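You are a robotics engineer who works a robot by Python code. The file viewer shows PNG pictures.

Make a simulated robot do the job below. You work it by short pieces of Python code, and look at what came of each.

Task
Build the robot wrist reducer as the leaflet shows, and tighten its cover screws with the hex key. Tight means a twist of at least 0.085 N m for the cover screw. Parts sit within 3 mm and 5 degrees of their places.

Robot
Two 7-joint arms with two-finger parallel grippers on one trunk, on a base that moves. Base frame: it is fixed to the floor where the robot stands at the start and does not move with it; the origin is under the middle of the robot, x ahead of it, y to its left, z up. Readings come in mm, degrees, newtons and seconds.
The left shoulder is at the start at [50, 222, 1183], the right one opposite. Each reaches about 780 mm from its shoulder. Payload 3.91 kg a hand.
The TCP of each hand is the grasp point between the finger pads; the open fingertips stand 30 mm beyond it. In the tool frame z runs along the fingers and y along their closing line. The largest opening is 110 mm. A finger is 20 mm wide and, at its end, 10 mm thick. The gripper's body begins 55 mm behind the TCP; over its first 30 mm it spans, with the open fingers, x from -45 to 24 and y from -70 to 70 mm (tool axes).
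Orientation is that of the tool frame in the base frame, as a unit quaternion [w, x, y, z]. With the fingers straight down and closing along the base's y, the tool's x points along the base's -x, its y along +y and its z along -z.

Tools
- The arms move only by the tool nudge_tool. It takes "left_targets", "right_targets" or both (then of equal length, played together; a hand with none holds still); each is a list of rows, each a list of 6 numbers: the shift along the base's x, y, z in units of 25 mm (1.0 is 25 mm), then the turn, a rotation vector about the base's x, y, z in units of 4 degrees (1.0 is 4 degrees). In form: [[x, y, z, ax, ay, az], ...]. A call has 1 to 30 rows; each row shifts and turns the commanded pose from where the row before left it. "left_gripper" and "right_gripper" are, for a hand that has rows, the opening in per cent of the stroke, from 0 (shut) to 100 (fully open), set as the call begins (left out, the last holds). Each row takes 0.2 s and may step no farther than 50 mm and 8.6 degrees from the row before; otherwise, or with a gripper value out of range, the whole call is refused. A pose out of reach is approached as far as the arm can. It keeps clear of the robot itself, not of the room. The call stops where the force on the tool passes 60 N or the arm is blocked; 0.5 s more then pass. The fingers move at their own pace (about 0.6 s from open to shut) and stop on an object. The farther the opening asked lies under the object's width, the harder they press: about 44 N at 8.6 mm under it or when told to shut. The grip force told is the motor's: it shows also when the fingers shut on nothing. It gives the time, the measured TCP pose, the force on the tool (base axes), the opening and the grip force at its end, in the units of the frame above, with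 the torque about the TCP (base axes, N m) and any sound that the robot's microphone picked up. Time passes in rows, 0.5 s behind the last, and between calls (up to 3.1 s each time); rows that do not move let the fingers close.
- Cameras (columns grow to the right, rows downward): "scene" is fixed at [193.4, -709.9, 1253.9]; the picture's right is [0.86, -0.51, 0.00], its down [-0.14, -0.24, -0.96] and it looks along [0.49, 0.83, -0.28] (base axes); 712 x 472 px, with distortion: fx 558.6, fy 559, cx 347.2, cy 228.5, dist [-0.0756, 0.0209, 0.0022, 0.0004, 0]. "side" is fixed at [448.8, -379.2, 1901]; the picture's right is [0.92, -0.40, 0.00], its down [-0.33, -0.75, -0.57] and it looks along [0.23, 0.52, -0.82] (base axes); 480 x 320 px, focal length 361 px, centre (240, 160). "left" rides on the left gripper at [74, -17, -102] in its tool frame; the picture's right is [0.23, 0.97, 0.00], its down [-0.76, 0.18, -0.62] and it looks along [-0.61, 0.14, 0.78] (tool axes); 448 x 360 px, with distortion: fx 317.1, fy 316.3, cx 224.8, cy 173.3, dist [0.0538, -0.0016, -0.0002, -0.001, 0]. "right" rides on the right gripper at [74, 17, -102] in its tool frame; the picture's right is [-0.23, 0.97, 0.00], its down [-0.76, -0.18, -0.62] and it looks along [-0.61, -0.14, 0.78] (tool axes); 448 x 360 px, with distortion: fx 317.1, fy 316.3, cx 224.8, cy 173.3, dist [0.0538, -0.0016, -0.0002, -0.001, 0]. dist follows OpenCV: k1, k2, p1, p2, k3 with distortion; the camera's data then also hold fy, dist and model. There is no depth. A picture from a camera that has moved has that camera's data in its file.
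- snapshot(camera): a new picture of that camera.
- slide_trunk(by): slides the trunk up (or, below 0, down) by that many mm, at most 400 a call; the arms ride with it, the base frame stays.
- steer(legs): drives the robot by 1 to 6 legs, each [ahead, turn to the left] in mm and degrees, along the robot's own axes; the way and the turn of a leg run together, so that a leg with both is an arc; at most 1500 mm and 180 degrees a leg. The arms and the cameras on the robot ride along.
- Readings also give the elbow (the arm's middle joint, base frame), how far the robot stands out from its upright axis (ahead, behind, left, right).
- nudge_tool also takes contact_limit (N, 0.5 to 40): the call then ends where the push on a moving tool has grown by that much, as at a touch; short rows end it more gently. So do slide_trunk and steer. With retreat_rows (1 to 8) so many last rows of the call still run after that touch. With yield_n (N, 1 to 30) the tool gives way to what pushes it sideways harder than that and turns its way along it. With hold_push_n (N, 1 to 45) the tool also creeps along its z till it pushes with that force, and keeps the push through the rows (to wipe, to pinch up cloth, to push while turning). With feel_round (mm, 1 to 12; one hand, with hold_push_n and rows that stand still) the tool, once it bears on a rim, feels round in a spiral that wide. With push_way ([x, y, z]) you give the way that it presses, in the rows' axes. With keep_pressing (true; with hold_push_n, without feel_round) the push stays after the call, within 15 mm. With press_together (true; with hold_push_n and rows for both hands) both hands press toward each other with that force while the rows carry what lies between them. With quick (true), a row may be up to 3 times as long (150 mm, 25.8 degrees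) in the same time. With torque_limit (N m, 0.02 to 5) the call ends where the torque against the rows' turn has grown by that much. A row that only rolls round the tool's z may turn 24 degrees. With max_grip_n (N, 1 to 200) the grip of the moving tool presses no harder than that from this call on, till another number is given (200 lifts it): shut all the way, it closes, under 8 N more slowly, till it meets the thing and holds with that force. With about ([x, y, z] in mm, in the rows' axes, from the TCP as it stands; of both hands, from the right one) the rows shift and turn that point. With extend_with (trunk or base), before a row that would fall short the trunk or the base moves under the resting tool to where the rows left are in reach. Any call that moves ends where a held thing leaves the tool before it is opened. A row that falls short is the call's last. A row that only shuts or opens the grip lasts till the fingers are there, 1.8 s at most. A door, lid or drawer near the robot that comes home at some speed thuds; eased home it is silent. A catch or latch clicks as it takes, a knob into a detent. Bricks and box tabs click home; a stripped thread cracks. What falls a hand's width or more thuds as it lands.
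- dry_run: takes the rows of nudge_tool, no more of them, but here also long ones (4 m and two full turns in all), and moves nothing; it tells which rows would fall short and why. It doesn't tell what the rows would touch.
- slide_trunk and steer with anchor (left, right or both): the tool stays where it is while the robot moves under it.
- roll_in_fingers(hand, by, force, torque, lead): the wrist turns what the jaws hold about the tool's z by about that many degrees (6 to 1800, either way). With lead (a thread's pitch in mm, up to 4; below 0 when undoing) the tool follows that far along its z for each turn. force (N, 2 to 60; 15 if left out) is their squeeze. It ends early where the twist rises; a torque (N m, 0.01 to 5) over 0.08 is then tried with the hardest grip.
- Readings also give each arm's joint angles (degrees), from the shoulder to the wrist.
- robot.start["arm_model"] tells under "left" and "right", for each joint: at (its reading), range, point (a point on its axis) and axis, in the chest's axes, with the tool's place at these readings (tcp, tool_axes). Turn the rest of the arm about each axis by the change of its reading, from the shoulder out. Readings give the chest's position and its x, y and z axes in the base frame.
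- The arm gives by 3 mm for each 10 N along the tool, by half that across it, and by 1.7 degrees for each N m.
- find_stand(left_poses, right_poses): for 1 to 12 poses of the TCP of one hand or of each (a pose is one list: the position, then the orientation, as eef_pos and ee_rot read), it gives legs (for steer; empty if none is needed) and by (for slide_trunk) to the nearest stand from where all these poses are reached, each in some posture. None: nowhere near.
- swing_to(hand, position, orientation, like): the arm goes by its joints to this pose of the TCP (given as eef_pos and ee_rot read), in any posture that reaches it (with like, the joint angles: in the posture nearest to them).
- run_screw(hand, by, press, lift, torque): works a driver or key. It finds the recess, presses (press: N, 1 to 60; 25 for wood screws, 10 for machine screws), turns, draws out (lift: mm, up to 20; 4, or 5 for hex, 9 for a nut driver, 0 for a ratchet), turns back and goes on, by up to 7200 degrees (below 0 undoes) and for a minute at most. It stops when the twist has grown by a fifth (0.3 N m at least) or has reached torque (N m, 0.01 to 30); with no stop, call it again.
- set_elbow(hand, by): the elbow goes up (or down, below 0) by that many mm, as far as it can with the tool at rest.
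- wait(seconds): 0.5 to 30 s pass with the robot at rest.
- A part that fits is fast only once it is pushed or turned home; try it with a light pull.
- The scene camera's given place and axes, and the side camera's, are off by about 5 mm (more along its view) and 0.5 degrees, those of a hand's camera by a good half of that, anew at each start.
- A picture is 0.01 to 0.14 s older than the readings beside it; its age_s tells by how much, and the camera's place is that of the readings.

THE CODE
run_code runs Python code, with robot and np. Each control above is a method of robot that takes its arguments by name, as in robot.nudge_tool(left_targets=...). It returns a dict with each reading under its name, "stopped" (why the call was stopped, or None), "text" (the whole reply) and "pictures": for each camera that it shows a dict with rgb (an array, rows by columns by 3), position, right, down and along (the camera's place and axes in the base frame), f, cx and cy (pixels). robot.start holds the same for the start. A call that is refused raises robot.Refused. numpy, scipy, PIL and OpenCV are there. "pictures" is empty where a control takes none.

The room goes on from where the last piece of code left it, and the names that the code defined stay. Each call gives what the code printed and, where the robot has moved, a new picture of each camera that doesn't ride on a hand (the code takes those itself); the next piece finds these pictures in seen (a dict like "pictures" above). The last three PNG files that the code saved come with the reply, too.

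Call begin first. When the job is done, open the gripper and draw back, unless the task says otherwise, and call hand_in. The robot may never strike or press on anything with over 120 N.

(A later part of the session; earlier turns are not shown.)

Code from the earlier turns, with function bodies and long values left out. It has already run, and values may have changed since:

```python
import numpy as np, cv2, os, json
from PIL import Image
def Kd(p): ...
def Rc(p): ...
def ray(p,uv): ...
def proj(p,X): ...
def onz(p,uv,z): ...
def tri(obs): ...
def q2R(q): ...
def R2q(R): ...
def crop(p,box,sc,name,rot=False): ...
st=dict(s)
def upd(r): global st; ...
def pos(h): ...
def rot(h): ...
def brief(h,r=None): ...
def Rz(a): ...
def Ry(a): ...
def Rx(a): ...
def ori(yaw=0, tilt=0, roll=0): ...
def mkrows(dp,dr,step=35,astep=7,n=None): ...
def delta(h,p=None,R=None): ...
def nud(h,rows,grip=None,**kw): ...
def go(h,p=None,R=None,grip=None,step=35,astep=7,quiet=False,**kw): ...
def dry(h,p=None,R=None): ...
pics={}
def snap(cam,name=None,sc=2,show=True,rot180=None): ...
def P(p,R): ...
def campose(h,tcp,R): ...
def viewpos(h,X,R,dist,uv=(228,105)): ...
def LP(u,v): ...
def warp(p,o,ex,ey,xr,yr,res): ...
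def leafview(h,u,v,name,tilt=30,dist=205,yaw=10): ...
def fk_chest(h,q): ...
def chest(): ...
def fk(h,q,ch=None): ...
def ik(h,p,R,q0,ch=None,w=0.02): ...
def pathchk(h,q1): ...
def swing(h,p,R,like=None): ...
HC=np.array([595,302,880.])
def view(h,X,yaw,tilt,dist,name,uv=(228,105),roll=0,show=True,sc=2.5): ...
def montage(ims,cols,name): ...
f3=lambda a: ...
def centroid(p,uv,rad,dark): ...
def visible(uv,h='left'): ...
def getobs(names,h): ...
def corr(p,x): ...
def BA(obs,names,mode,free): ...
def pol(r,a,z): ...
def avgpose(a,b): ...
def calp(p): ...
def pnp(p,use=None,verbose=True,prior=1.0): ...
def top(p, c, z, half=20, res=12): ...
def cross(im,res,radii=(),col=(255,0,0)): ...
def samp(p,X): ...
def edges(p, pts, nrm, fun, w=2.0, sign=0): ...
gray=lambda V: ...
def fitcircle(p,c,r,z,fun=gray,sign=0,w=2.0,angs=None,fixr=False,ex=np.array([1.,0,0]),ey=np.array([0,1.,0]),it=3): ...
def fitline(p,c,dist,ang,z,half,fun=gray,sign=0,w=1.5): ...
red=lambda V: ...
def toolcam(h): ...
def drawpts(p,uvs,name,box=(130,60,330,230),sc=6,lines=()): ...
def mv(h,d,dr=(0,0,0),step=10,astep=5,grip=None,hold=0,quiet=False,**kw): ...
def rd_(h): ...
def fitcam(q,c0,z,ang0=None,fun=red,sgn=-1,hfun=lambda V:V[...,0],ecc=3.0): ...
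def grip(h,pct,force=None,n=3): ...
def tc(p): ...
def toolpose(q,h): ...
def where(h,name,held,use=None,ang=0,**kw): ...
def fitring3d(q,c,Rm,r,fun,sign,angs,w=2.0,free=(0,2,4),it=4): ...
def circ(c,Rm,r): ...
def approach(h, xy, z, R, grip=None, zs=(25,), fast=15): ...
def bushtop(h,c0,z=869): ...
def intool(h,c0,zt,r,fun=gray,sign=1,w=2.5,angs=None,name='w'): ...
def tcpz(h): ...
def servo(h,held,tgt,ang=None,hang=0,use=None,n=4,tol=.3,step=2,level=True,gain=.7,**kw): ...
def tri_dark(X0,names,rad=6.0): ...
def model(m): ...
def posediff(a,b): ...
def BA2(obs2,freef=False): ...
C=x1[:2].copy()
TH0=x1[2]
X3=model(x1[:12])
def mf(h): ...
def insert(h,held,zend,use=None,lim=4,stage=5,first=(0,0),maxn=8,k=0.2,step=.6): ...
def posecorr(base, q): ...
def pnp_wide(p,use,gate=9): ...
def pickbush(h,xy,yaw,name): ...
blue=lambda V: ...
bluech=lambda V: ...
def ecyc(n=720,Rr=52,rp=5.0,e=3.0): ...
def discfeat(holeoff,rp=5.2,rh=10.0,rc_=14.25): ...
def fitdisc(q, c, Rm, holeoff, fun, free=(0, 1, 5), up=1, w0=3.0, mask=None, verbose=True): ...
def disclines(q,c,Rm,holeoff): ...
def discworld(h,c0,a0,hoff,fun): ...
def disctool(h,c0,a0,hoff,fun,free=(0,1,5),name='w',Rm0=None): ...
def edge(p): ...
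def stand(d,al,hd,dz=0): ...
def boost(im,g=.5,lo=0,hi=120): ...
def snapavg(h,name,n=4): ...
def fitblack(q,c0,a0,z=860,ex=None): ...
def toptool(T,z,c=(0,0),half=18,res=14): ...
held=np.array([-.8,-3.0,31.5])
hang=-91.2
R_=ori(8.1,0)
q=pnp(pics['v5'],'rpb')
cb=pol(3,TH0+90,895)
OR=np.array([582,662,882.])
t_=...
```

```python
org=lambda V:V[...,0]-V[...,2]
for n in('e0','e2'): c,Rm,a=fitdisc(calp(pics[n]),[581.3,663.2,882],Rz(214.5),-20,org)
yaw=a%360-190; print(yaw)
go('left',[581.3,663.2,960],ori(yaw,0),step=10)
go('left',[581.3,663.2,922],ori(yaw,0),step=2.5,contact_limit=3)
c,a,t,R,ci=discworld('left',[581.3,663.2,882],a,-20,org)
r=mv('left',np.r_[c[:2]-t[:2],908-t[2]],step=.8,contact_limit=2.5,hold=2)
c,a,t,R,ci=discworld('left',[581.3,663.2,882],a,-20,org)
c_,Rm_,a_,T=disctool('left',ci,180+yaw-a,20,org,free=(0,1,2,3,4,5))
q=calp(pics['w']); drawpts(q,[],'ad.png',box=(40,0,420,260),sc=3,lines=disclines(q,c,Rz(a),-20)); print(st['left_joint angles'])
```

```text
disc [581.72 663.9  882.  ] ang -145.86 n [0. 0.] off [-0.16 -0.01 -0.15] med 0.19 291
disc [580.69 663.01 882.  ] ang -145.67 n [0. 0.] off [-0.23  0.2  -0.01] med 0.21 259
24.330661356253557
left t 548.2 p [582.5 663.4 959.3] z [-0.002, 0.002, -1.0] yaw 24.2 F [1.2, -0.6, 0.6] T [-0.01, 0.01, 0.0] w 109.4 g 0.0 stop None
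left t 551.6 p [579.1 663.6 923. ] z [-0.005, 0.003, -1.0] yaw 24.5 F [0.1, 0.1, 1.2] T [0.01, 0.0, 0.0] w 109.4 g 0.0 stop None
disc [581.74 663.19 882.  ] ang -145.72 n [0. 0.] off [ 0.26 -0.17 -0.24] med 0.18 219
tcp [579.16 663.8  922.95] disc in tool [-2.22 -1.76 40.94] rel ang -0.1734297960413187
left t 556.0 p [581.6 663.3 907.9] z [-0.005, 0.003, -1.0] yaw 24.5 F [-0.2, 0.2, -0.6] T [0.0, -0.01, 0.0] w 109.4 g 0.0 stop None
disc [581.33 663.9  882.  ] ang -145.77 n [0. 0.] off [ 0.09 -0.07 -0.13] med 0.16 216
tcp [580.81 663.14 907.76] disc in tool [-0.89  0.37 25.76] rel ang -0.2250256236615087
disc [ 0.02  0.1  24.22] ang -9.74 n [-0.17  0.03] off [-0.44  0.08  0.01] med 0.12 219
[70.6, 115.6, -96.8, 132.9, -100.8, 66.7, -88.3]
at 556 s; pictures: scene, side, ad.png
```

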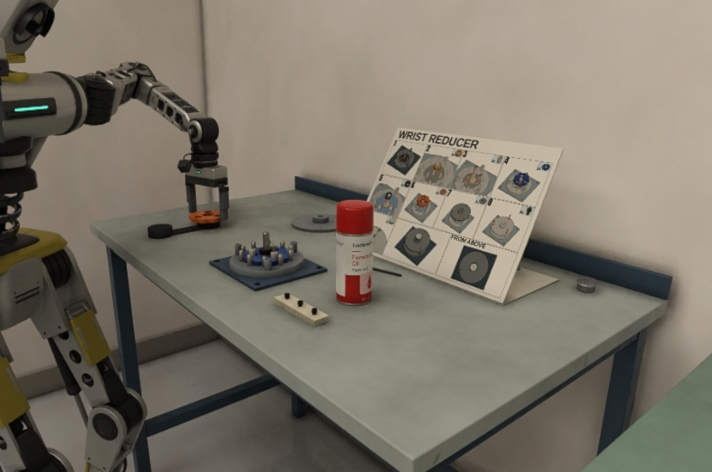

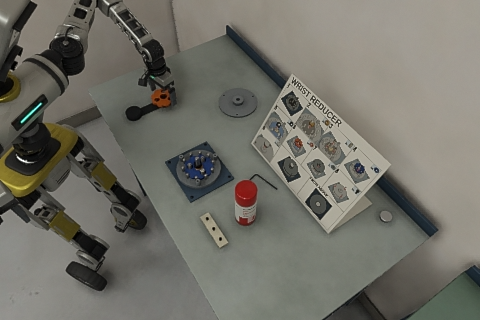

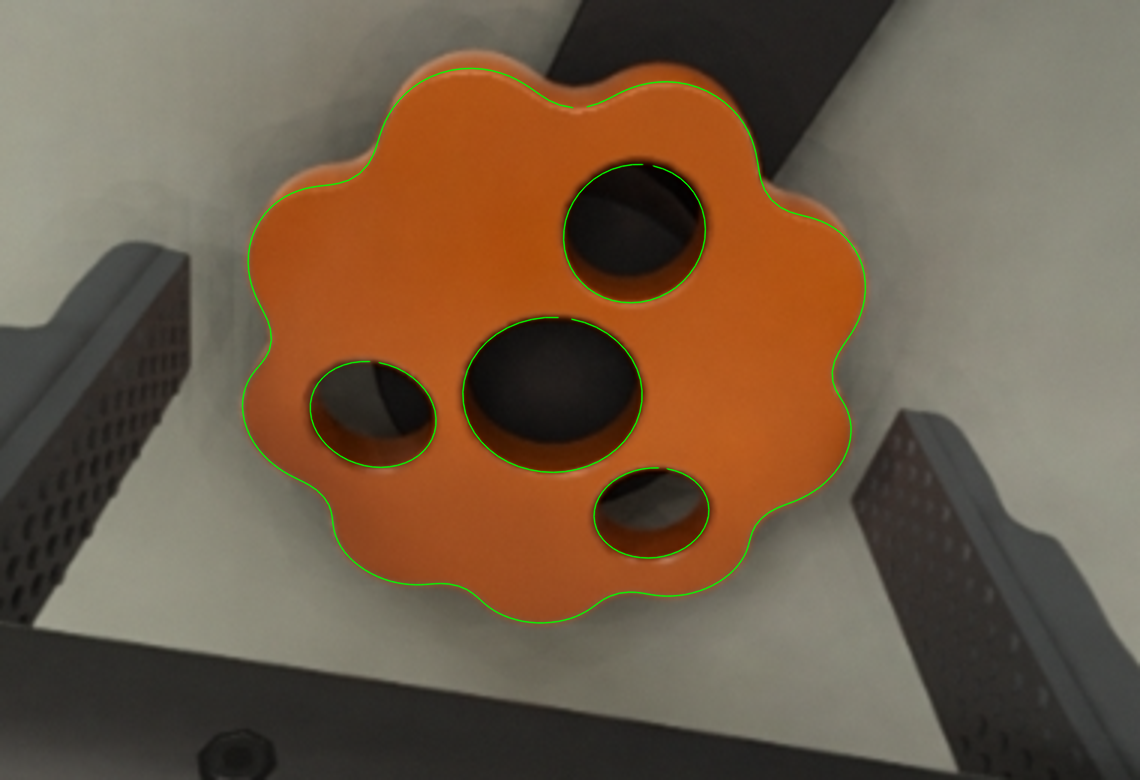

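```python
grip('left',0,7,n=8); grip('left',0,35,n=4)
mv('left',(0,0,12),step=1.5,hold=3); print(mf('left'))
c,Rm,hang,T=disctool('left',[0,-1,24.2],-9.7,20,org,free=(0,1,2,3,4,5))
if abs(c[2]-24.2)<1.5 and mf('left')[2]<-2:
    held=c+[-.15,0,.3]; tgO=pol(3,TH0+90,0); angO=TH0+150+20
    mv('left',(10,-10,75),step=10,quiet=True)
    R_=ori(angO-180+hang,0); t_=tgO-R_@held
    go('left',[t_[0],t_[1]+100,1000],R_,step=15,astep=3)
    go('left',[t_[0],t_[1],1000],R_,step=10,astep=3)
    go('left',[t_[0],t_[1],975],R_,step=3,contact_limit=3)
    upd(robot.wait(seconds=.5))
    q,t,R,X,a=where('left','w',held,'rpb',hang); print(tgO,angO)
    c_,Rm_,a_,T=disctool('left',c,hang,20,org,free=(0,1,2,3,4,5))
    drawpts(q,[o[2] for o in q.get('ob',[])],'ae.png',box=(0,0,448,260),sc=3); print(st['left_joint angles'])
```

```text
left t 558.8 p [581.7 663.7 907.1] z [-0.002, 0.002, -1.0] yaw 24.6 F [-0.6, 0.7, 0.8] T [0.01, 0.02, 0.0] w 96.0 g 9.9 stop None
left t 559.7 p [581.9 662.8 907.1] z [-0.002, 0.002, -1.0] yaw 24.6 F [-0.4, 0.5, -0.1] T [-0.05, -0.01, -0.01] w 96.0 g 34.0 stop None
left t 562.0 p [582.5 663.5 921.5] z [-0.002, 0.002, -1.0] yaw 24.6 F [0.0, 0.5, -4.4] T [0.0, 0.03, -0.03] w 96.0 g 34.2 stop None
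[-0.15  0.05 -3.79]
disc [-0.44 -1.19 23.94] ang -9.80 n [-0.83 -0.08] off [-0.28  0.14 -0.09] med 0.13 220
left t 567.9 p [ 591.   405.4 1001.2] z [-0.0, -0.004, -1.0] yaw -10.3 F [1.4, 0.0, -4.3] T [0.0, 0.0, -0.01] w 96.0 g 33.8 stop None
left t 570.4 p [595.  302.2 999.3] z [-0.0, -0.004, -1.0] yaw -10.7 F [0.1, 0.7, -4.8] T [0.05, 0.01, 0.04] w 96.0 g 33.7 stop None
left t 572.7 p [592.2 303.6 974.2] z [0.002, 0.002, -1.0] yaw -10.6 F [0.3, 0.2, -4.2] T [0.03, -0.02, 0.01] w 96.0 g 33.5 stop None
pnp n 4 med 0.06 corr [ 0.67  0.29  0.26 -0.06 -0.05 -0.08] dworld [ 0.36  0.68 -0.02]
tcp [592.07 304.21 973.93] read [592.1 303.6 974.3] held [592.47 303.03 949.68] tilt [0.08 0.22] dir 179.18
[593.57 302.99   0.  ] 179.28954221130948
disc [-0.36 -1.25 23.41] ang -9.84 n [-0.21 -0.37] off [-0.33 -0.2  -0.2 ] med 0.15 220
[79.3, 43.0, -78.0, 95.4, -97.5, 95.6, -91.2]
at 573 s; pictures: scene, side, ae.png
```

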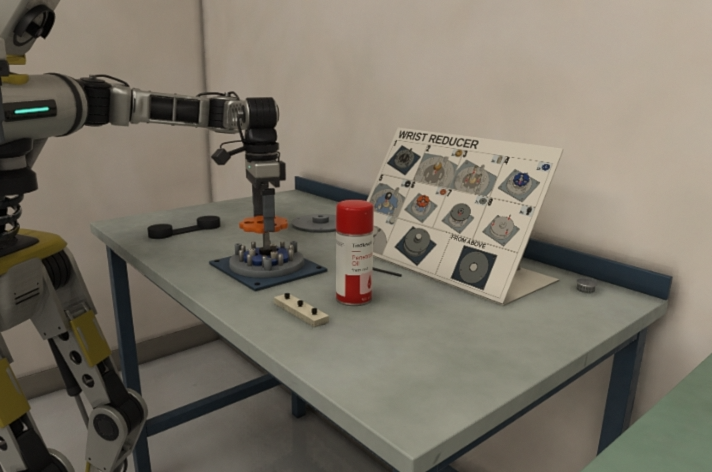

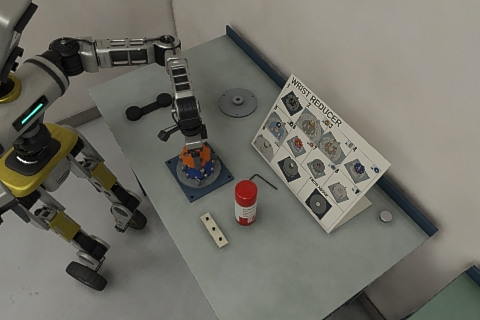

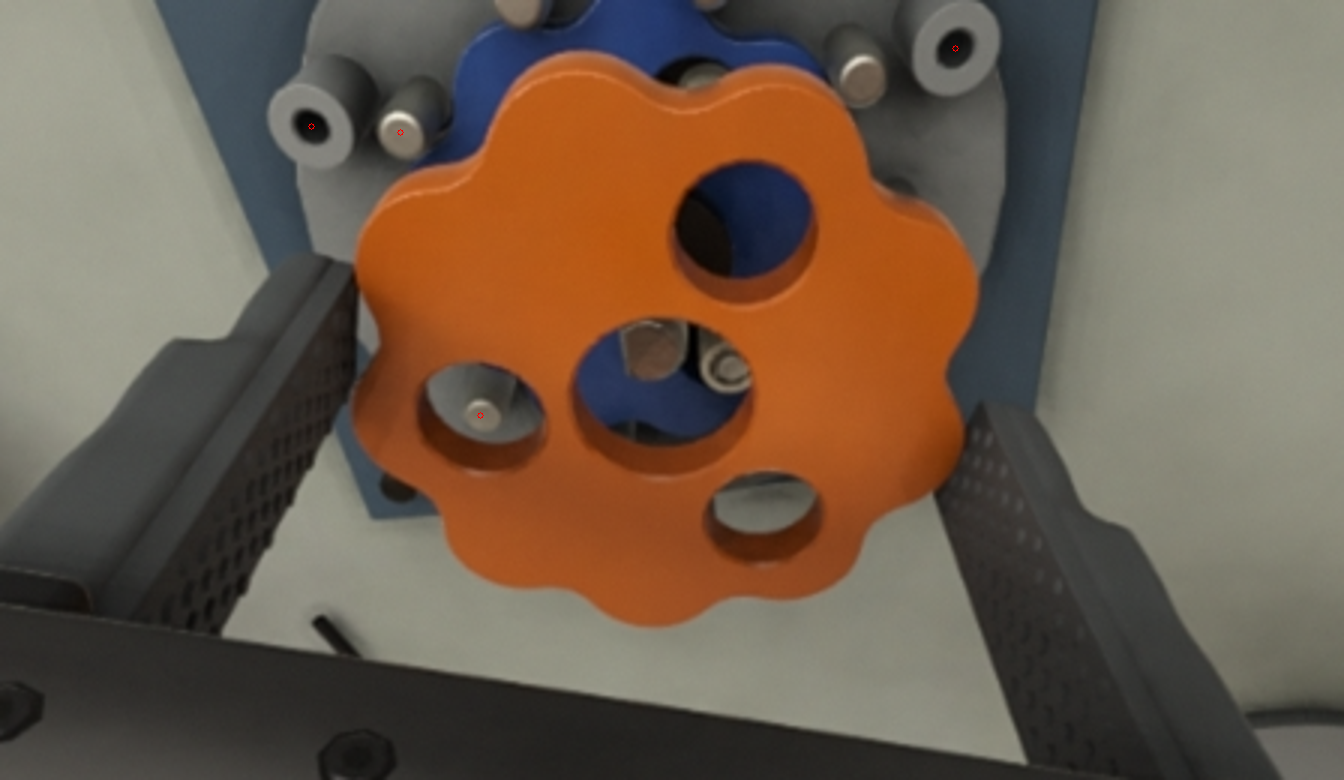

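```python
held=np.array([-.15,-1.22,23.9]); hang=-9.8
r=mv('left',(1.2,0,-20),step=1.2,contact_limit=2.5,hold=1)
q,t,R,X,a=where('left','w',held,'rpb',hang)
if not r['stopped']:
    q,t,R,X,a=servo('left',held,[tgO[0],tgO[1],908],angO,hang,use='rpb',n=5,step=1.0)
drawpts(q,[o[2] for o in q['ob']],'af.png',box=(0,0,448,260),sc=3,lines=[proj(q,circ(X3[k],np.eye(3),4.5 if k[0]=='r' else 6.6)) for k in X3 if k[0] in 'ro']);
```

```text
left t 577.0 p [593.9 303.3 954.1] z [0.002, 0.002, -1.0] yaw -10.6 F [0.7, 0.3, -3.6] T [-0.02, 0.01, -0.02] w 96.0 g 34.0 stop None
pnp n 5 med 0.04 corr [ 1.41  0.46  0.69 -0.11  0.26  0.08] dworld [ 0.71  1.44 -0.25]
tcp [594.07 303.89 953.99] read [593.9 303.3 954.1] held [594.01 302.64 930.09] tilt [ 0.05 -0.05] dir 179.09
tcp [594.08 303.89 953.99] read [593.9 303.3 954.1] held [594.02 302.64 930.09] tilt [ 0.05 -0.05] dir 179.09
tcp [594.36 304.21 930.82] read [594.6 303.  930.6] held [594.34 303.02 906.92] tilt [0.11 0.08] dir 179.62
tcp [593.3  303.86 931.59] read [592.9 304.  932.5] held [593.26 302.67 907.69] tilt [0.09 0.09] dir 179.07
tcp [594.06 304.73 932.21] read [594.1 304.7 932.4] held [594.01 303.52 908.31] tilt [0.08 0.03] dir 179.08
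tcp [593.68 303.59 931.86] read [593.1 303.1 931.5] held [593.64 302.42 907.95] tilt [0.05 0.15] dir 179.61
tcp [592.93 304.08 931.36] read [592.5 304.  930.4] held [592.91 302.93 907.46] tilt [0.1  0.19] dir 179.62
n pts 4 err [-0.66 -0.06 -0.54]
at 586 s; pictures: scene, side, af.png
```

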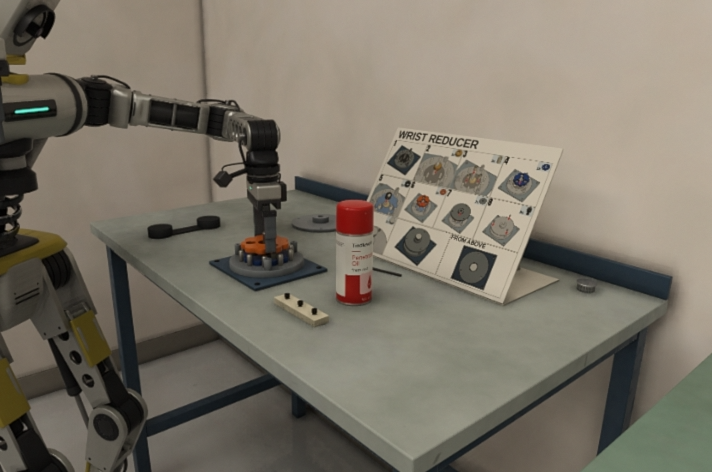

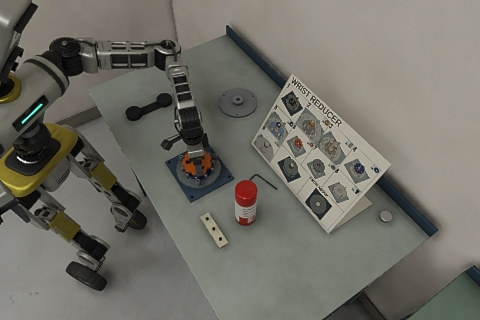

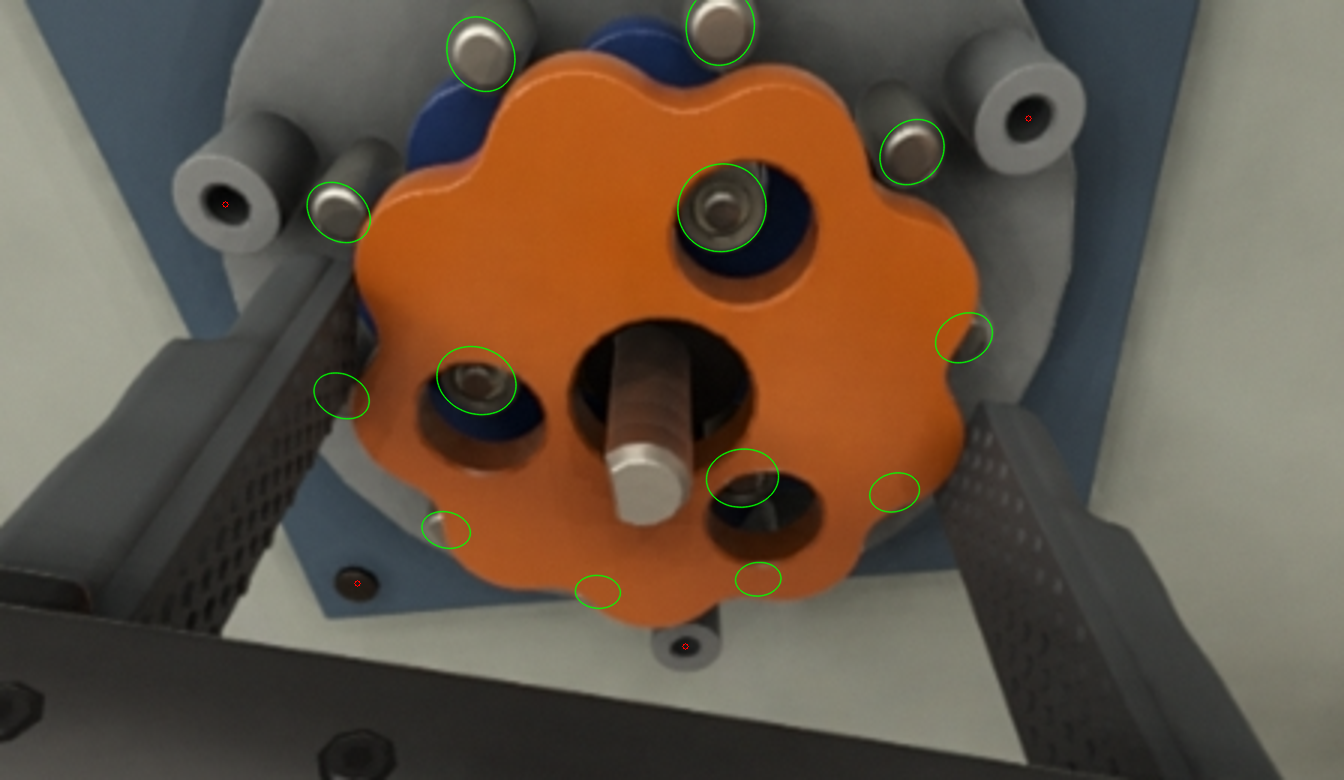

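```python
r=mv('left',(.45,0,-7),step=.35,contact_limit=3,hold=2)
upd(robot.wait(seconds=.5)); print(mf('left'),st['left_ft_torque'])
q,t,R,X,a=where('left','w',held,'pb',hang); print(X-tgO)
c_,Rm_,a_,T=disctool('left',c,hang,20,org,free=(0,1,2,3,4,5))
drawpts(q,[],'ag.png',box=(0,0,448,260),sc=3);
```

```text
left t 590.3 p [593.2 305.  925.8] z [0.002, 0.004, -1.0] yaw -10.7 F [1.3, -0.3, -4.0] T [0.02, -0.06, -0.02] w 96.0 g 34.1 stop None
[ 1.   -0.63 -3.26] [0.01, -0.02, -0.04]
pnp n 4 med 0.04 corr [-0.    0.38  0.56  0.01  0.1   0.04] dworld [ 0.64  0.03 -0.2 ]
tcp [593.28 304.48 925.38] read [593.2 305.2 925.6] held [593.26 303.33 901.48] tilt [0.15 0.18] dir 179.10
[ -0.31   0.35 901.48]
disc [-0.21 -1.36 23.1 ] ang -9.93 n [-0.41  0.09] off [-0.44 -0.04 -0.13] med 0.13 219
at 591 s; pictures: scene, side, ag.png
```

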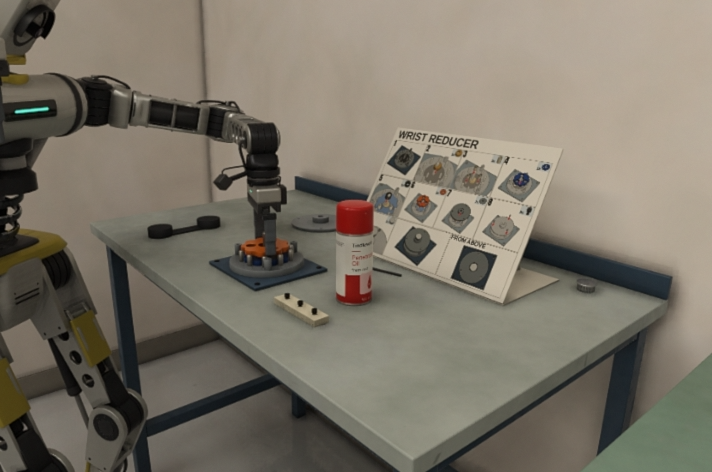

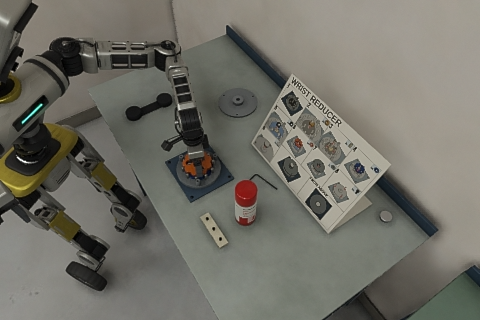

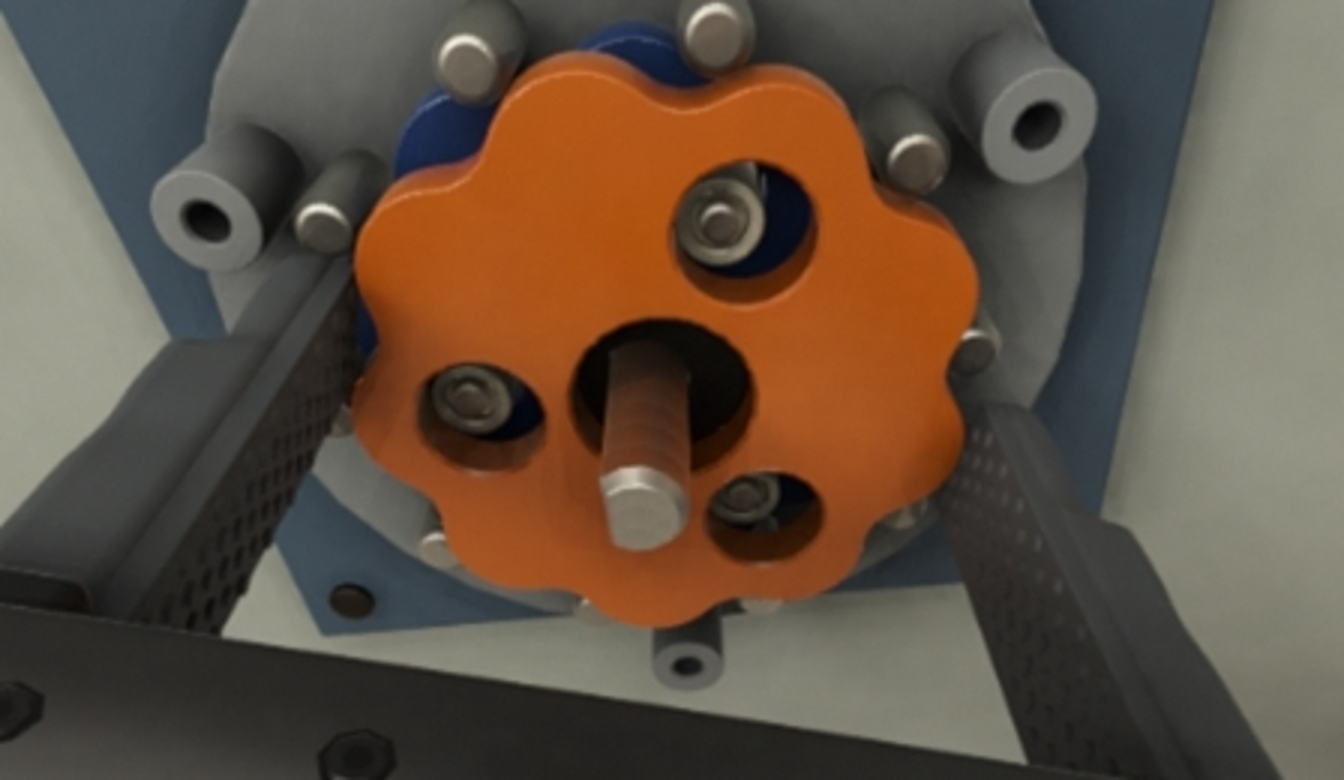

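```python
r=mv('left',(.25,-.15,-6),step=.35,contact_limit=3,hold=2)
upd(robot.wait(seconds=.5)); print(mf('left'),st['left_ft_torque'])
q,t,R,X,a=where('left','w',held,'pb',hang); print(X-tgO)
c_,Rm_,a_,T=disctool('left',c,hang,20,org,free=(0,1,2,3,4,5))
a1=drawpts(q,[],None,box=(60,0,400,240),sc=2)
if X[2]<900.5:
    mv('left',(0,0,.5),step=.4,quiet=True)
    grip('left',91,n=5)
    mv('left',(0,0,12),step=1.2,contact_limit=4)
    mv('left',(0,0,60),step=8,grip=100)
    view('left',HC,0,0,230,'v6',show=False); q=pnp(pics['v6'],'rpb')
    c,Rm,a=fitdisc(q,np.r_[tgO[:2],894.5],Rz(179.3),-20,org,free=(0,1,2,3,4,5))
    montage([a1,drawpts(q,[],None,box=(110,10,350,200),sc=4)],2,'ah.png')
else: Image.fromarray(a1).save('ah.png')
```

```text
left t 593.2 p [593.6 304.7 924. ] z [0.0, 0.002, -1.0] yaw -10.7 F [-0.4, 0.6, -1.8] T [-0.08, 0.02, -0.01] w 96.0 g 34.1 stop stopped in row 9 (left hand): the force on the tool changed by as much as was asked; the commanded pose now lies on the row's line, as far along as the tool got
[-0.32  0.56 -2.77] [-0.05, 0.03, -0.02]
pnp n 4 med 0.04 corr [ 0.5   0.33 -0.06 -0.01  0.07 -0.02] dworld [0.19 0.51 0.25]
tcp [593.43 304.63 924.07] read [593.6 304.7 924. ] held [593.35 303.44 900.17] tilt [0.01 0.09] dir 179.09
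[ -0.22   0.46 900.17]
disc [-0.18 -1.36 23.12] ang -9.98 n [-0.44 -0.04] off [-0.41 -0.02 -0.12] med 0.13 219
left t 595.5 p [593.6 304.6 924. ] z [0.0, 0.002, -1.0] yaw -10.7 F [0.1, -0.5, 0.0] T [0.0, -0.02, 0.0] w 99.8 g 0.0 stop None
left t 597.8 p [592.3 304.8 937.3] z [0.002, 0.002, -1.0] yaw -10.7 F [-0.2, 0.4, 0.0] T [0.02, 0.04, 0.01] w 99.8 g 0.1 stop None
left t 599.8 p [595.  304.9 997. ] z [0.0, 0.002, -1.0] yaw -10.7 F [-0.3, 0.6, 0.6] T [0.01, 0.01, 0.01] w 110.0 g 0.0 stop None
left t 600.6 p [568.3 294.8 984.6] z [0.002, 0.004, -1.0] yaw 0.2 F [-0.6, -0.4, 0.5] T [-0.01, 0.0, -0.01] w 110.0 g 0.0 stop None
v6 cam in tool [  73.93  -17.44 -103.72] [79.7, 40.3, -76.9, 97.1, -97.1, 97.4, -76.2]
pnp n 15 med 0.09 corr [-0.41 -0.79  0.24 -0.04  0.09  0.05] dworld [-0.36 -0.51 -0.68]
disc [593.99 303.54 892.76] ang 179.11 n [-0.06  0.14] off [-0.16 -0.22 -0.35] med 0.18 259
at 601 s; pictures: scene, side, ah.png
```

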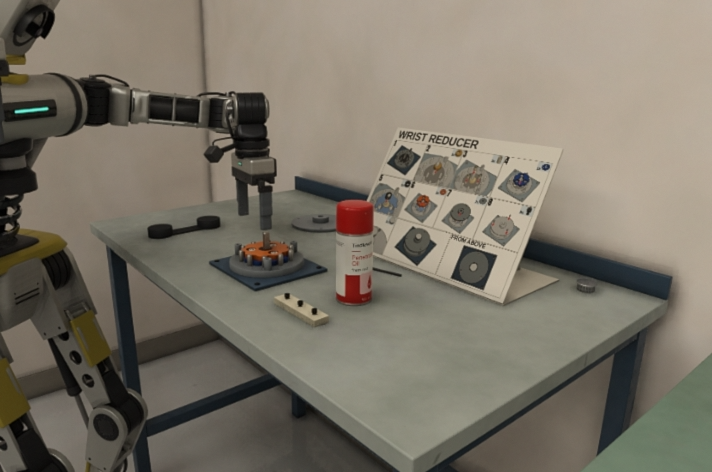

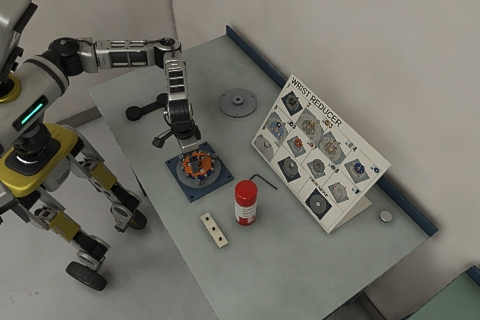

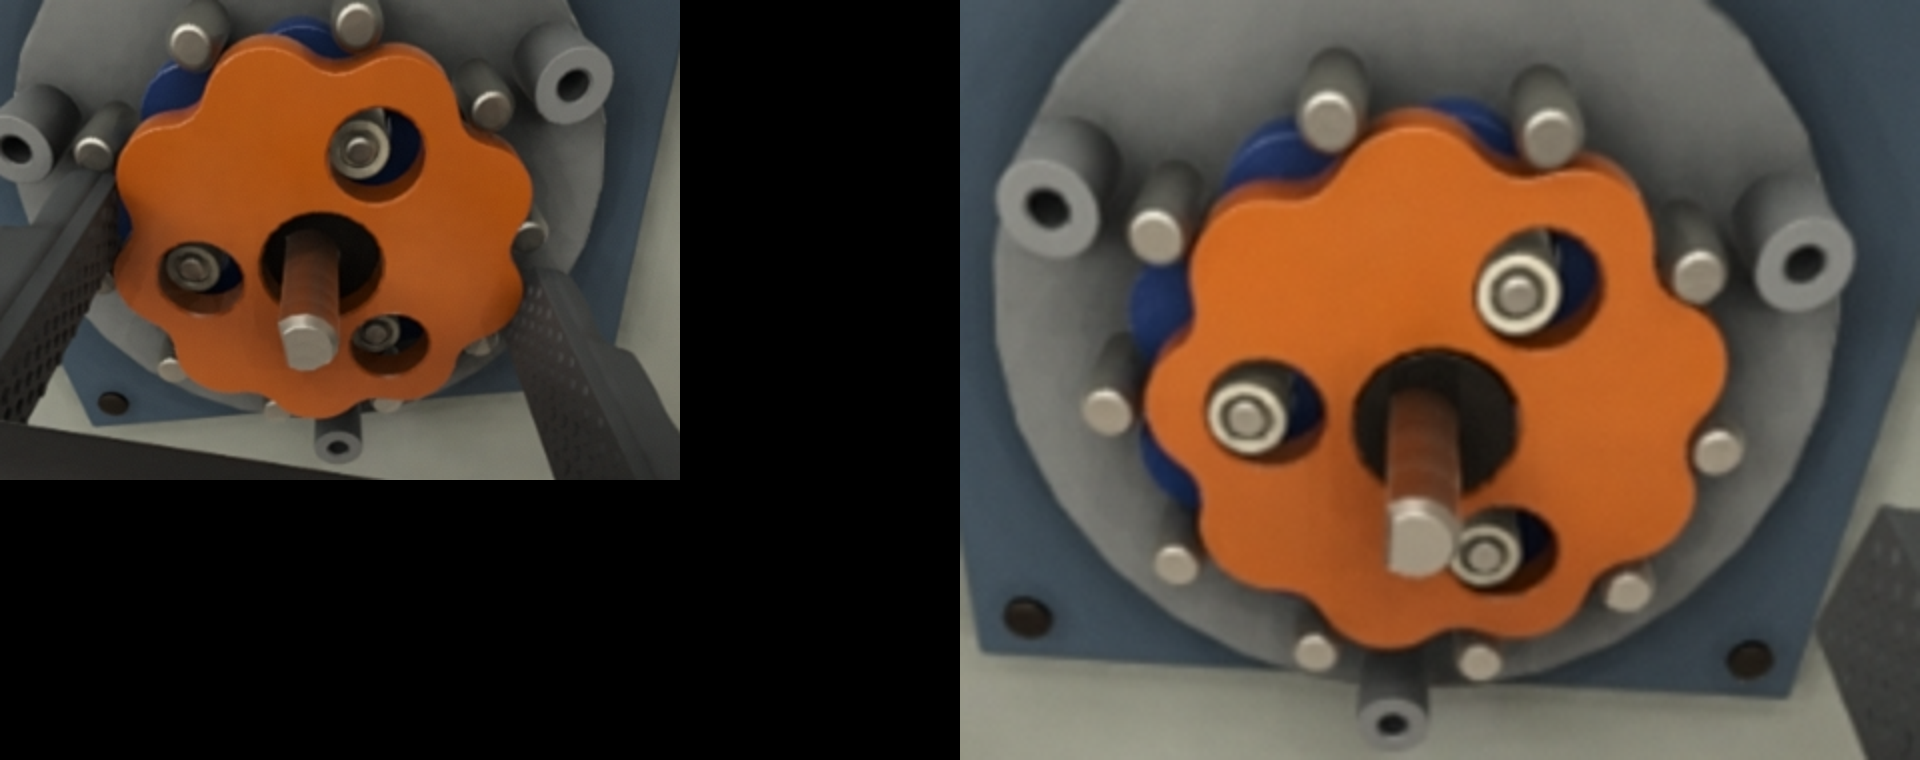

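```python
go('left',[700,480,1040],ori(10,0),step=20,quiet=True)
CV=np.array([845,544,860.])
for i,(y_,t_) in enumerate([(10,12),(10,-6),(-35,5)]): view('left',CV,y_,t_,260,'cv%d'%i,show=False)
montage([cross(top(calp(pics[n]),CV,855,90,3),3,(17,67,75)) for n in ('cv0','cv1','cv2') if n in pics],3,'ai.png')
crop(pics['cv0'],(0,0,448,260),3,'aj.png')
```

```text
left t 605.3 p [783.3 518.3 978.8] z [0.205, 0.037, -0.978] yaw 9.5 F [-0.4, 0.0, 0.1] T [0.02, -0.01, -0.03] w 110.0 g 0.0 stop None
cv0 cam in tool [  73.53  -15.01 -103.67] [73.5, 76.5, -72.9, 92.0, -105.3, 87.8, -107.3]
left t 606.8 p [823.4 530.6 993.7] z [-0.104, -0.021, -0.994] yaw 9.9 F [-0.6, 1.0, 0.5] T [-0.01, 0.0, 0.01] w 110.0 g 0.0 stop None
cv1 cam in tool [  74.13  -17.3  -103.19] [79.4, 66.3, -72.3, 60.7, -92.9, 98.5, -127.8]
left t 609.0 p [798.4 562.7 988.7] z [0.069, -0.049, -0.996] yaw -34.7 F [-0.2, -0.9, -0.5] T [-0.01, 0.0, 0.0] w 110.0 g 0.0 stop None
cv2 cam in tool [  74.    -18.06 -102.39] [73.9, 81.1, -71.8, 83.5, -93.9, 87.3, -164.4]
at 610 s; pictures: scene, side, ai.png, aj.png
```

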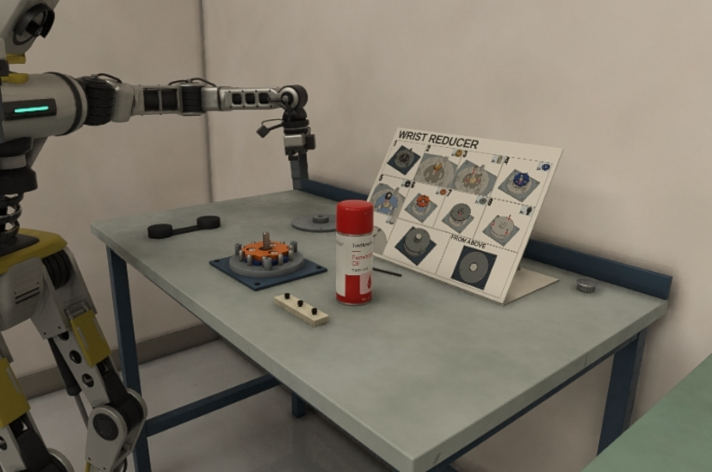

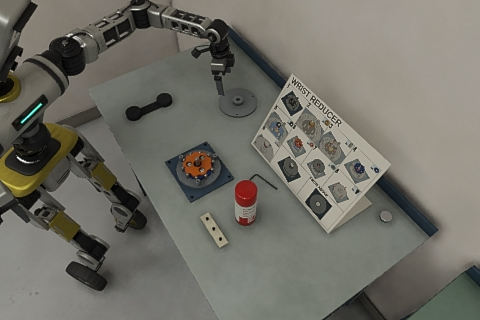

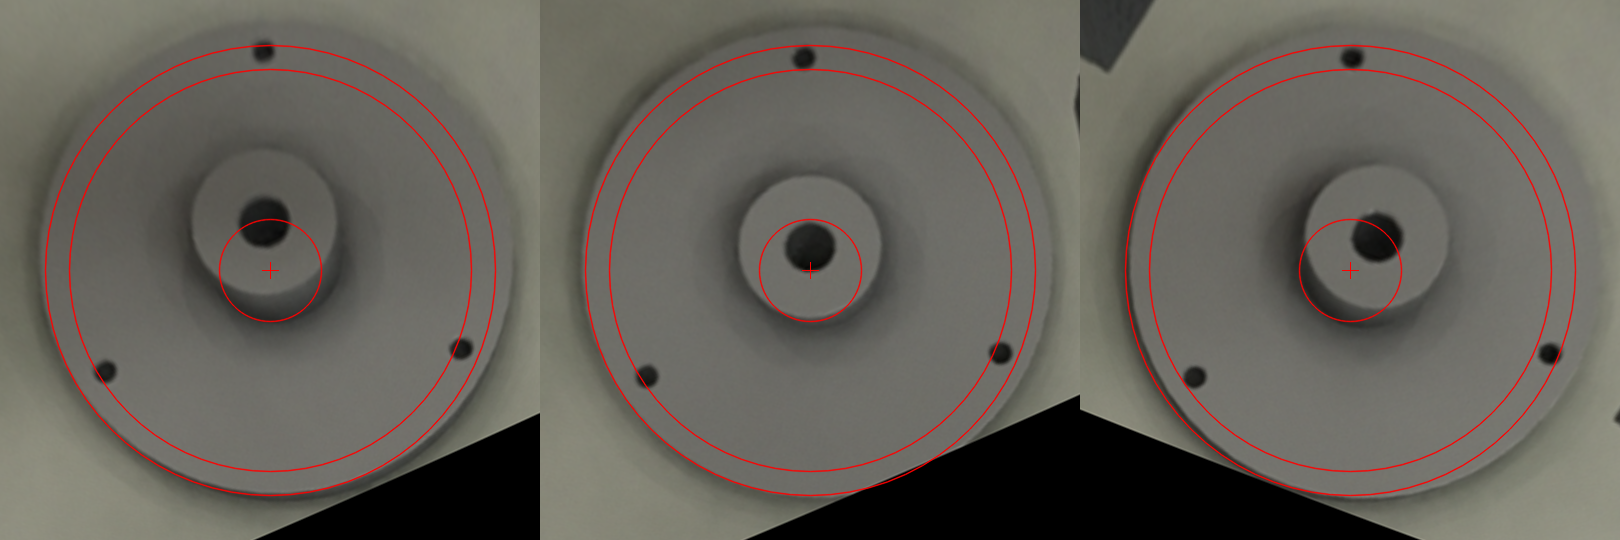

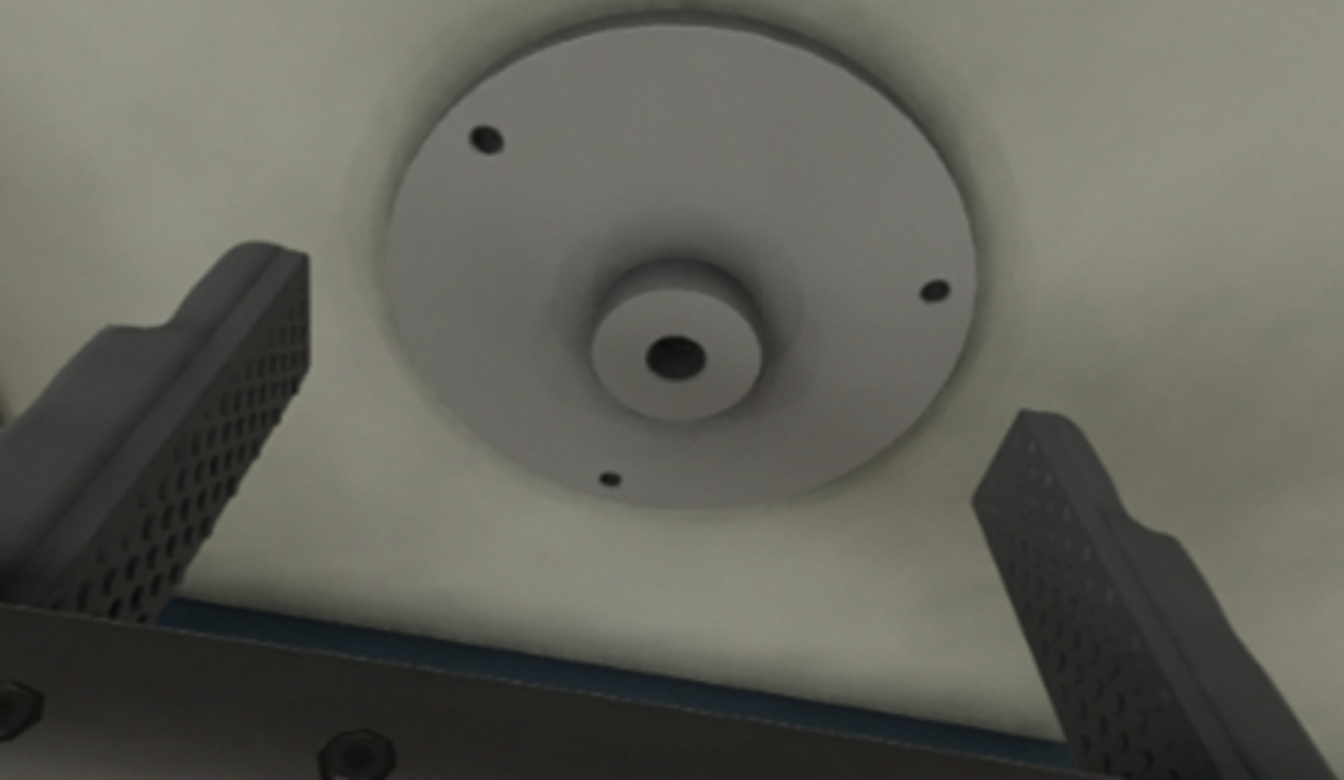

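```python
px2w=lambda x,y:np.array([CV[0]-(y-270)/3,CV[1]-(x%540-270)/3])
QC=[calp(pics[n]) for n in('cv0','cv1','cv2')]
res={}
for k,r0,pts in [('h0',3.6,[(263,51),(804,58),(1352,58)]),('h1',3.6,[(105,371),(646,376),(1194,377)]),('h2',3.6,[(461,348),(1000,353),(1550,354)]),('bore',8.3,[(264,222),(810,247),(1377,237)])]:
    ob=[]
    for q,pt in zip(QC,pts):
        c,r,e=fitcircle(q,px2w(*pt),r0,855,gray,1,w=1.5); ob.append((q,proj(q,np.r_[c,855])))
    X,e=tri(ob); res[k]=X; print(k,X,np.ravel(e),[round(fitcircle(q,X,r0*.95,X[2],gray,1,w=1.5)[1],2) for q in QC])
cc=np.mean([res['h%d'%i] for i in range(3)],0); print(cc)
for i in range(3): d=res['h%d'%i]-cc; print(np.hypot(*d[:2]),np.degrees(np.arctan2(d[1],d[0])))
for q in QC: print('boss',fitcircle(q,res['bore'],22,res['bore'][2],gray,-1),'rim',fitcircle(q,cc,77,cc[2],lambda V:V[...,1]-V[...,2],1,angs=np.arange(-100,100,3)))
```

```text
h0 [911.56 544.71 860.63] [ 0.1  0.1 -0.2 -0.6  0.4  0.4] [np.float64(3.14), np.float64(3.45), np.float64(3.39)]
h1 [808.04 596.15 860.21] [-0.  -0.1  0.1 -0.8  0.6  0.8] [np.float64(3.43), np.float64(3.43), np.float64(3.5)]
h2 [815.45 480.66 860.56] [ 0.   0.1 -0.2 -1.1  0.7  0.6] [np.float64(3.45), np.float64(3.63), np.float64(3.42)]
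bore [845.07 540.47 874.5 ] [ 0.1 -0.1 -0.1 -0.9  0.6  0.8] [np.float64(7.52), np.float64(7.56), np.float64(7.53)]
[845.02 540.51 860.47]
66.67360654272227 3.611564010104115
66.80803565734833 123.6073170549783
66.74520685453088 -116.2906245067583
boss (array([845.3 , 540.58]), np.float64(21.885911858094676), np.float64(0.11910213518713775)) rim (array([845.83, 540.36]), np.float64(76.78467732929606), np.float64(0.5117166534402884))
boss (array([845.81, 540.96]), np.float64(21.826503668752796), np.float64(0.12398803866719277)) rim (array([846.08, 541.23]), np.float64(76.84815225296776), np.float64(0.5965319803733706))
boss (array([844.51, 540.34]), np.float64(21.858442720162127), np.float64(0.10769015267025317)) rim (array([844.28, 541.1 ]), np.float64(77.43607801197177), np.float64(0.5132924596170199))
at 610 s; pictures: none, as the robot has not moved
```

```python
cc=np.array([845.05,540.5]); yaw=3.6
go('left',[cc[0],cc[1],950],ori(yaw,0),step=10,grip=62)
go('left',[cc[0],cc[1],915],ori(yaw,0),step=2.5,contact_limit=3)
def coverw():
    q=calp(snap('left','w',show=False)); t,R=toolpose(q,'left'); c,r,e=fitcircle(q,cc,7.5,874.5,gray,1,w=3); print('bore',c,r,e,'tcp',t,'in tool',(np.r_[c,874.5]-t)@R); return c,t,R
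c,t,R=coverw()
r=mv('left',np.r_[c-t[:2],892.5-t[2]],step=1,contact_limit=2.5,hold=2)
c,t,R=coverw(); zt=t[2]-874.5
grip('left',0,7,n=10); grip('left',0,44,n=4)
def covertool(name='w'):
    T=tc(snap('left',name,show=False)); ob=[]
    cb,r,e=fitcircle(T,(0,0),7.5,zt,gray,1,w=2.5); out=[cb]; 
    for a in(60,-60,180):
        c0=cb+66.75*np.array([np.cos(np.radians(a)),np.sin(np.radians(a))]); c,r2,e2=fitcircle(T,c0,3.45,zt+14,gray,0,w=1.5); d=c-cb; out.append((round(np.hypot(*d),2),round(np.degrees(np.arctan2(d[1],d[0]))-a,2),round(r2,2)))
    print('bore r %.2f'%r,out); return T,cb,out
T,cb,out=covertool('cv5')
mv('left',(0,0,15),step=1.5,hold=3); print(mf('left'),st['left_ft_torque'])
T,cb,out=covertool('cv6')
crop(T,(0,0,448,260),3,'ak.png')
```

```text
left t 611.6 p [845.3 541.3 951.1] z [-0.0, 0.006, -1.0] yaw 3.4 F [-0.1, -0.3, 0.2] T [-0.03, -0.01, -0.03] w 68.1 g 0.0 stop None
left t 615.0 p [845.2 539.2 913.3] z [-0.002, -0.002, -1.0] yaw 3.1 F [0.6, 0.3, 1.2] T [0.0, 0.0, 0.0] w 68.1 g 0.1 stop None
bore [845.06 540.83] 7.546001624239218 0.08082117595083016 tcp [844.7  538.81 913.57] in tool [-0.61  2.08 39.06]
left t 620.0 p [844.9 540.8 892.2] z [-0.002, -0.002, -1.0] yaw 3.1 F [-0.9, -0.1, 0.0] T [0.01, 0.04, 0.02] w 68.1 g 0.0 stop None
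bore [844.87 540.51] 7.5059191707428745 0.06661699530335152 tcp [844.54 540.65 891.57] in tool [-0.38 -0.12 17.07]
left t 623.8 p [844.8 541.1 892.1] z [0.002, -0.006, -1.0] yaw 3.7 F [-0.4, 0.6, 0.1] T [-0.03, 0.01, 0.01] w 43.4 g 9.1 stop None
left t 624.7 p [844.8 541.1 892.1] z [0.002, -0.006, -1.0] yaw 3.7 F [0.5, 0.3, 0.1] T [-0.01, 0.0, 0.03] w 43.1 g 41.3 stop None
bore r 7.51 [array([-0.29, -0.31]), (np.float64(66.62), np.float64(0.13), np.float64(3.51)), (np.float64(66.55), np.float64(-0.03), np.float64(3.64)), (np.float64(66.56), np.float64(-0.16), np.float64(3.37))]
left t 627.4 p [844.5 541.6 907.9] z [0.002, -0.006, -1.0] yaw 3.7 F [0.4, 0.0, -4.7] T [0.01, -0.02, -0.01] w 43.1 g 41.5 stop None
[-0.06 -0.03 -4.31] [0.01, -0.02, -0.01]
bore r 7.52 [array([-0.31, -0.33]), (np.float64(66.69), np.float64(0.01), np.float64(3.5)), (np.float64(66.57), np.float64(-0.04), np.float64(3.66)), (np.float64(66.49), np.float64(-0.24), np.float64(3.36))]
at 627 s; pictures: scene, side, ak.png
```

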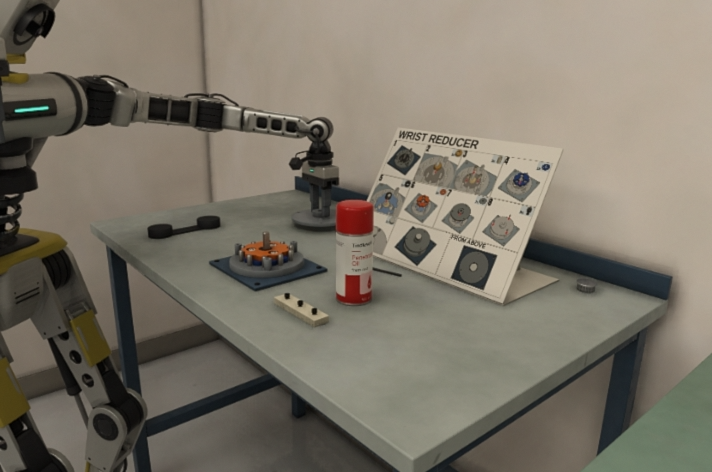

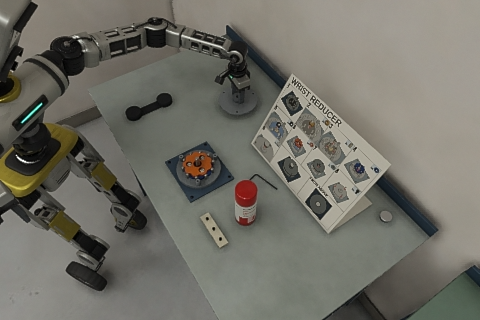

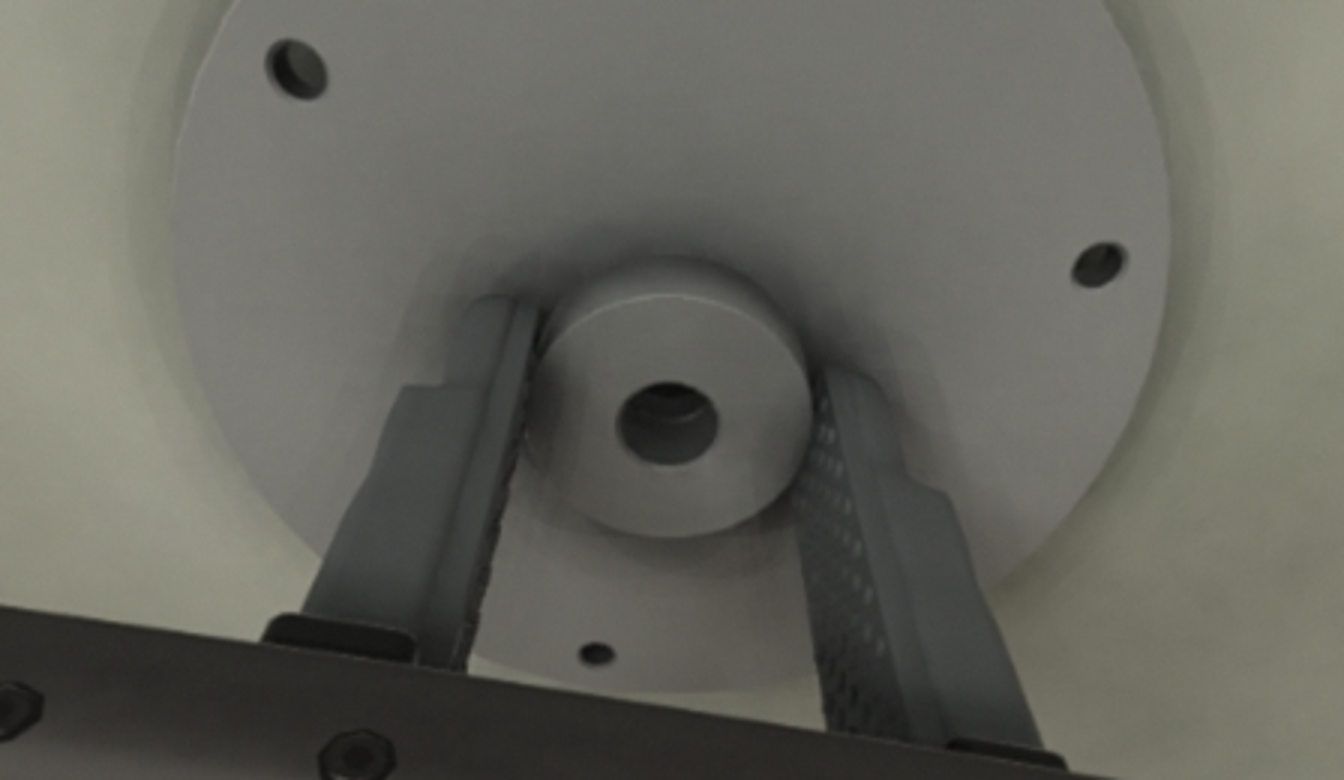

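```python
held=np.array([-.1,-.3,41.3]); hang=180.0
mv('left',(-15,0,95),step=10,quiet=True)
R_=ori(TH0,0)
go('left',[720,470,1005],R_,step=15,quiet=True)
go('left',[C[0],C[1],1005],R_,step=15)
print(pos('right'),st['right_joint angles'],st['right_elbow'])
Rr=ori(25,45); tr=viewpos('right',[C[0],C[1],915],Rr,310); print(tr,campose('right',tr,Rr)['position'],tr+30*Rr[:,2])
print(dry('right',[300,150,1100],ori(0,20)))
qq,e=ik('right',tr,Rr,st['right_joint angles']); print(qq,e,fk('right',qq)[2][3])
```

```text
left t 635.3 p [ 596.3  301.6 1003.6] z [-0.006, 0.002, -1.0] yaw 9.1 F [-0.3, 0.2, -3.1] T [0.01, -0.03, 0.0] w 43.1 g 42.3 stop None
[ 118.2  121.2 1187.1] [152.2, 67.0, -116.2, 121.9, -53.9, 105.2, -104.3] [-155.6, 110.2, 1288.6]
[437.69 239.29 995.94] [ 317.71  202.11 1015.74] [456.91 248.26 974.73]
every row is in reach
[ 101.53   29.28 -112.41  112.38  -98.54   26.55 -164.21] 0.021065584248472886 [  75.19   53.48 1223.82]
at 635 s; pictures: scene, side
```

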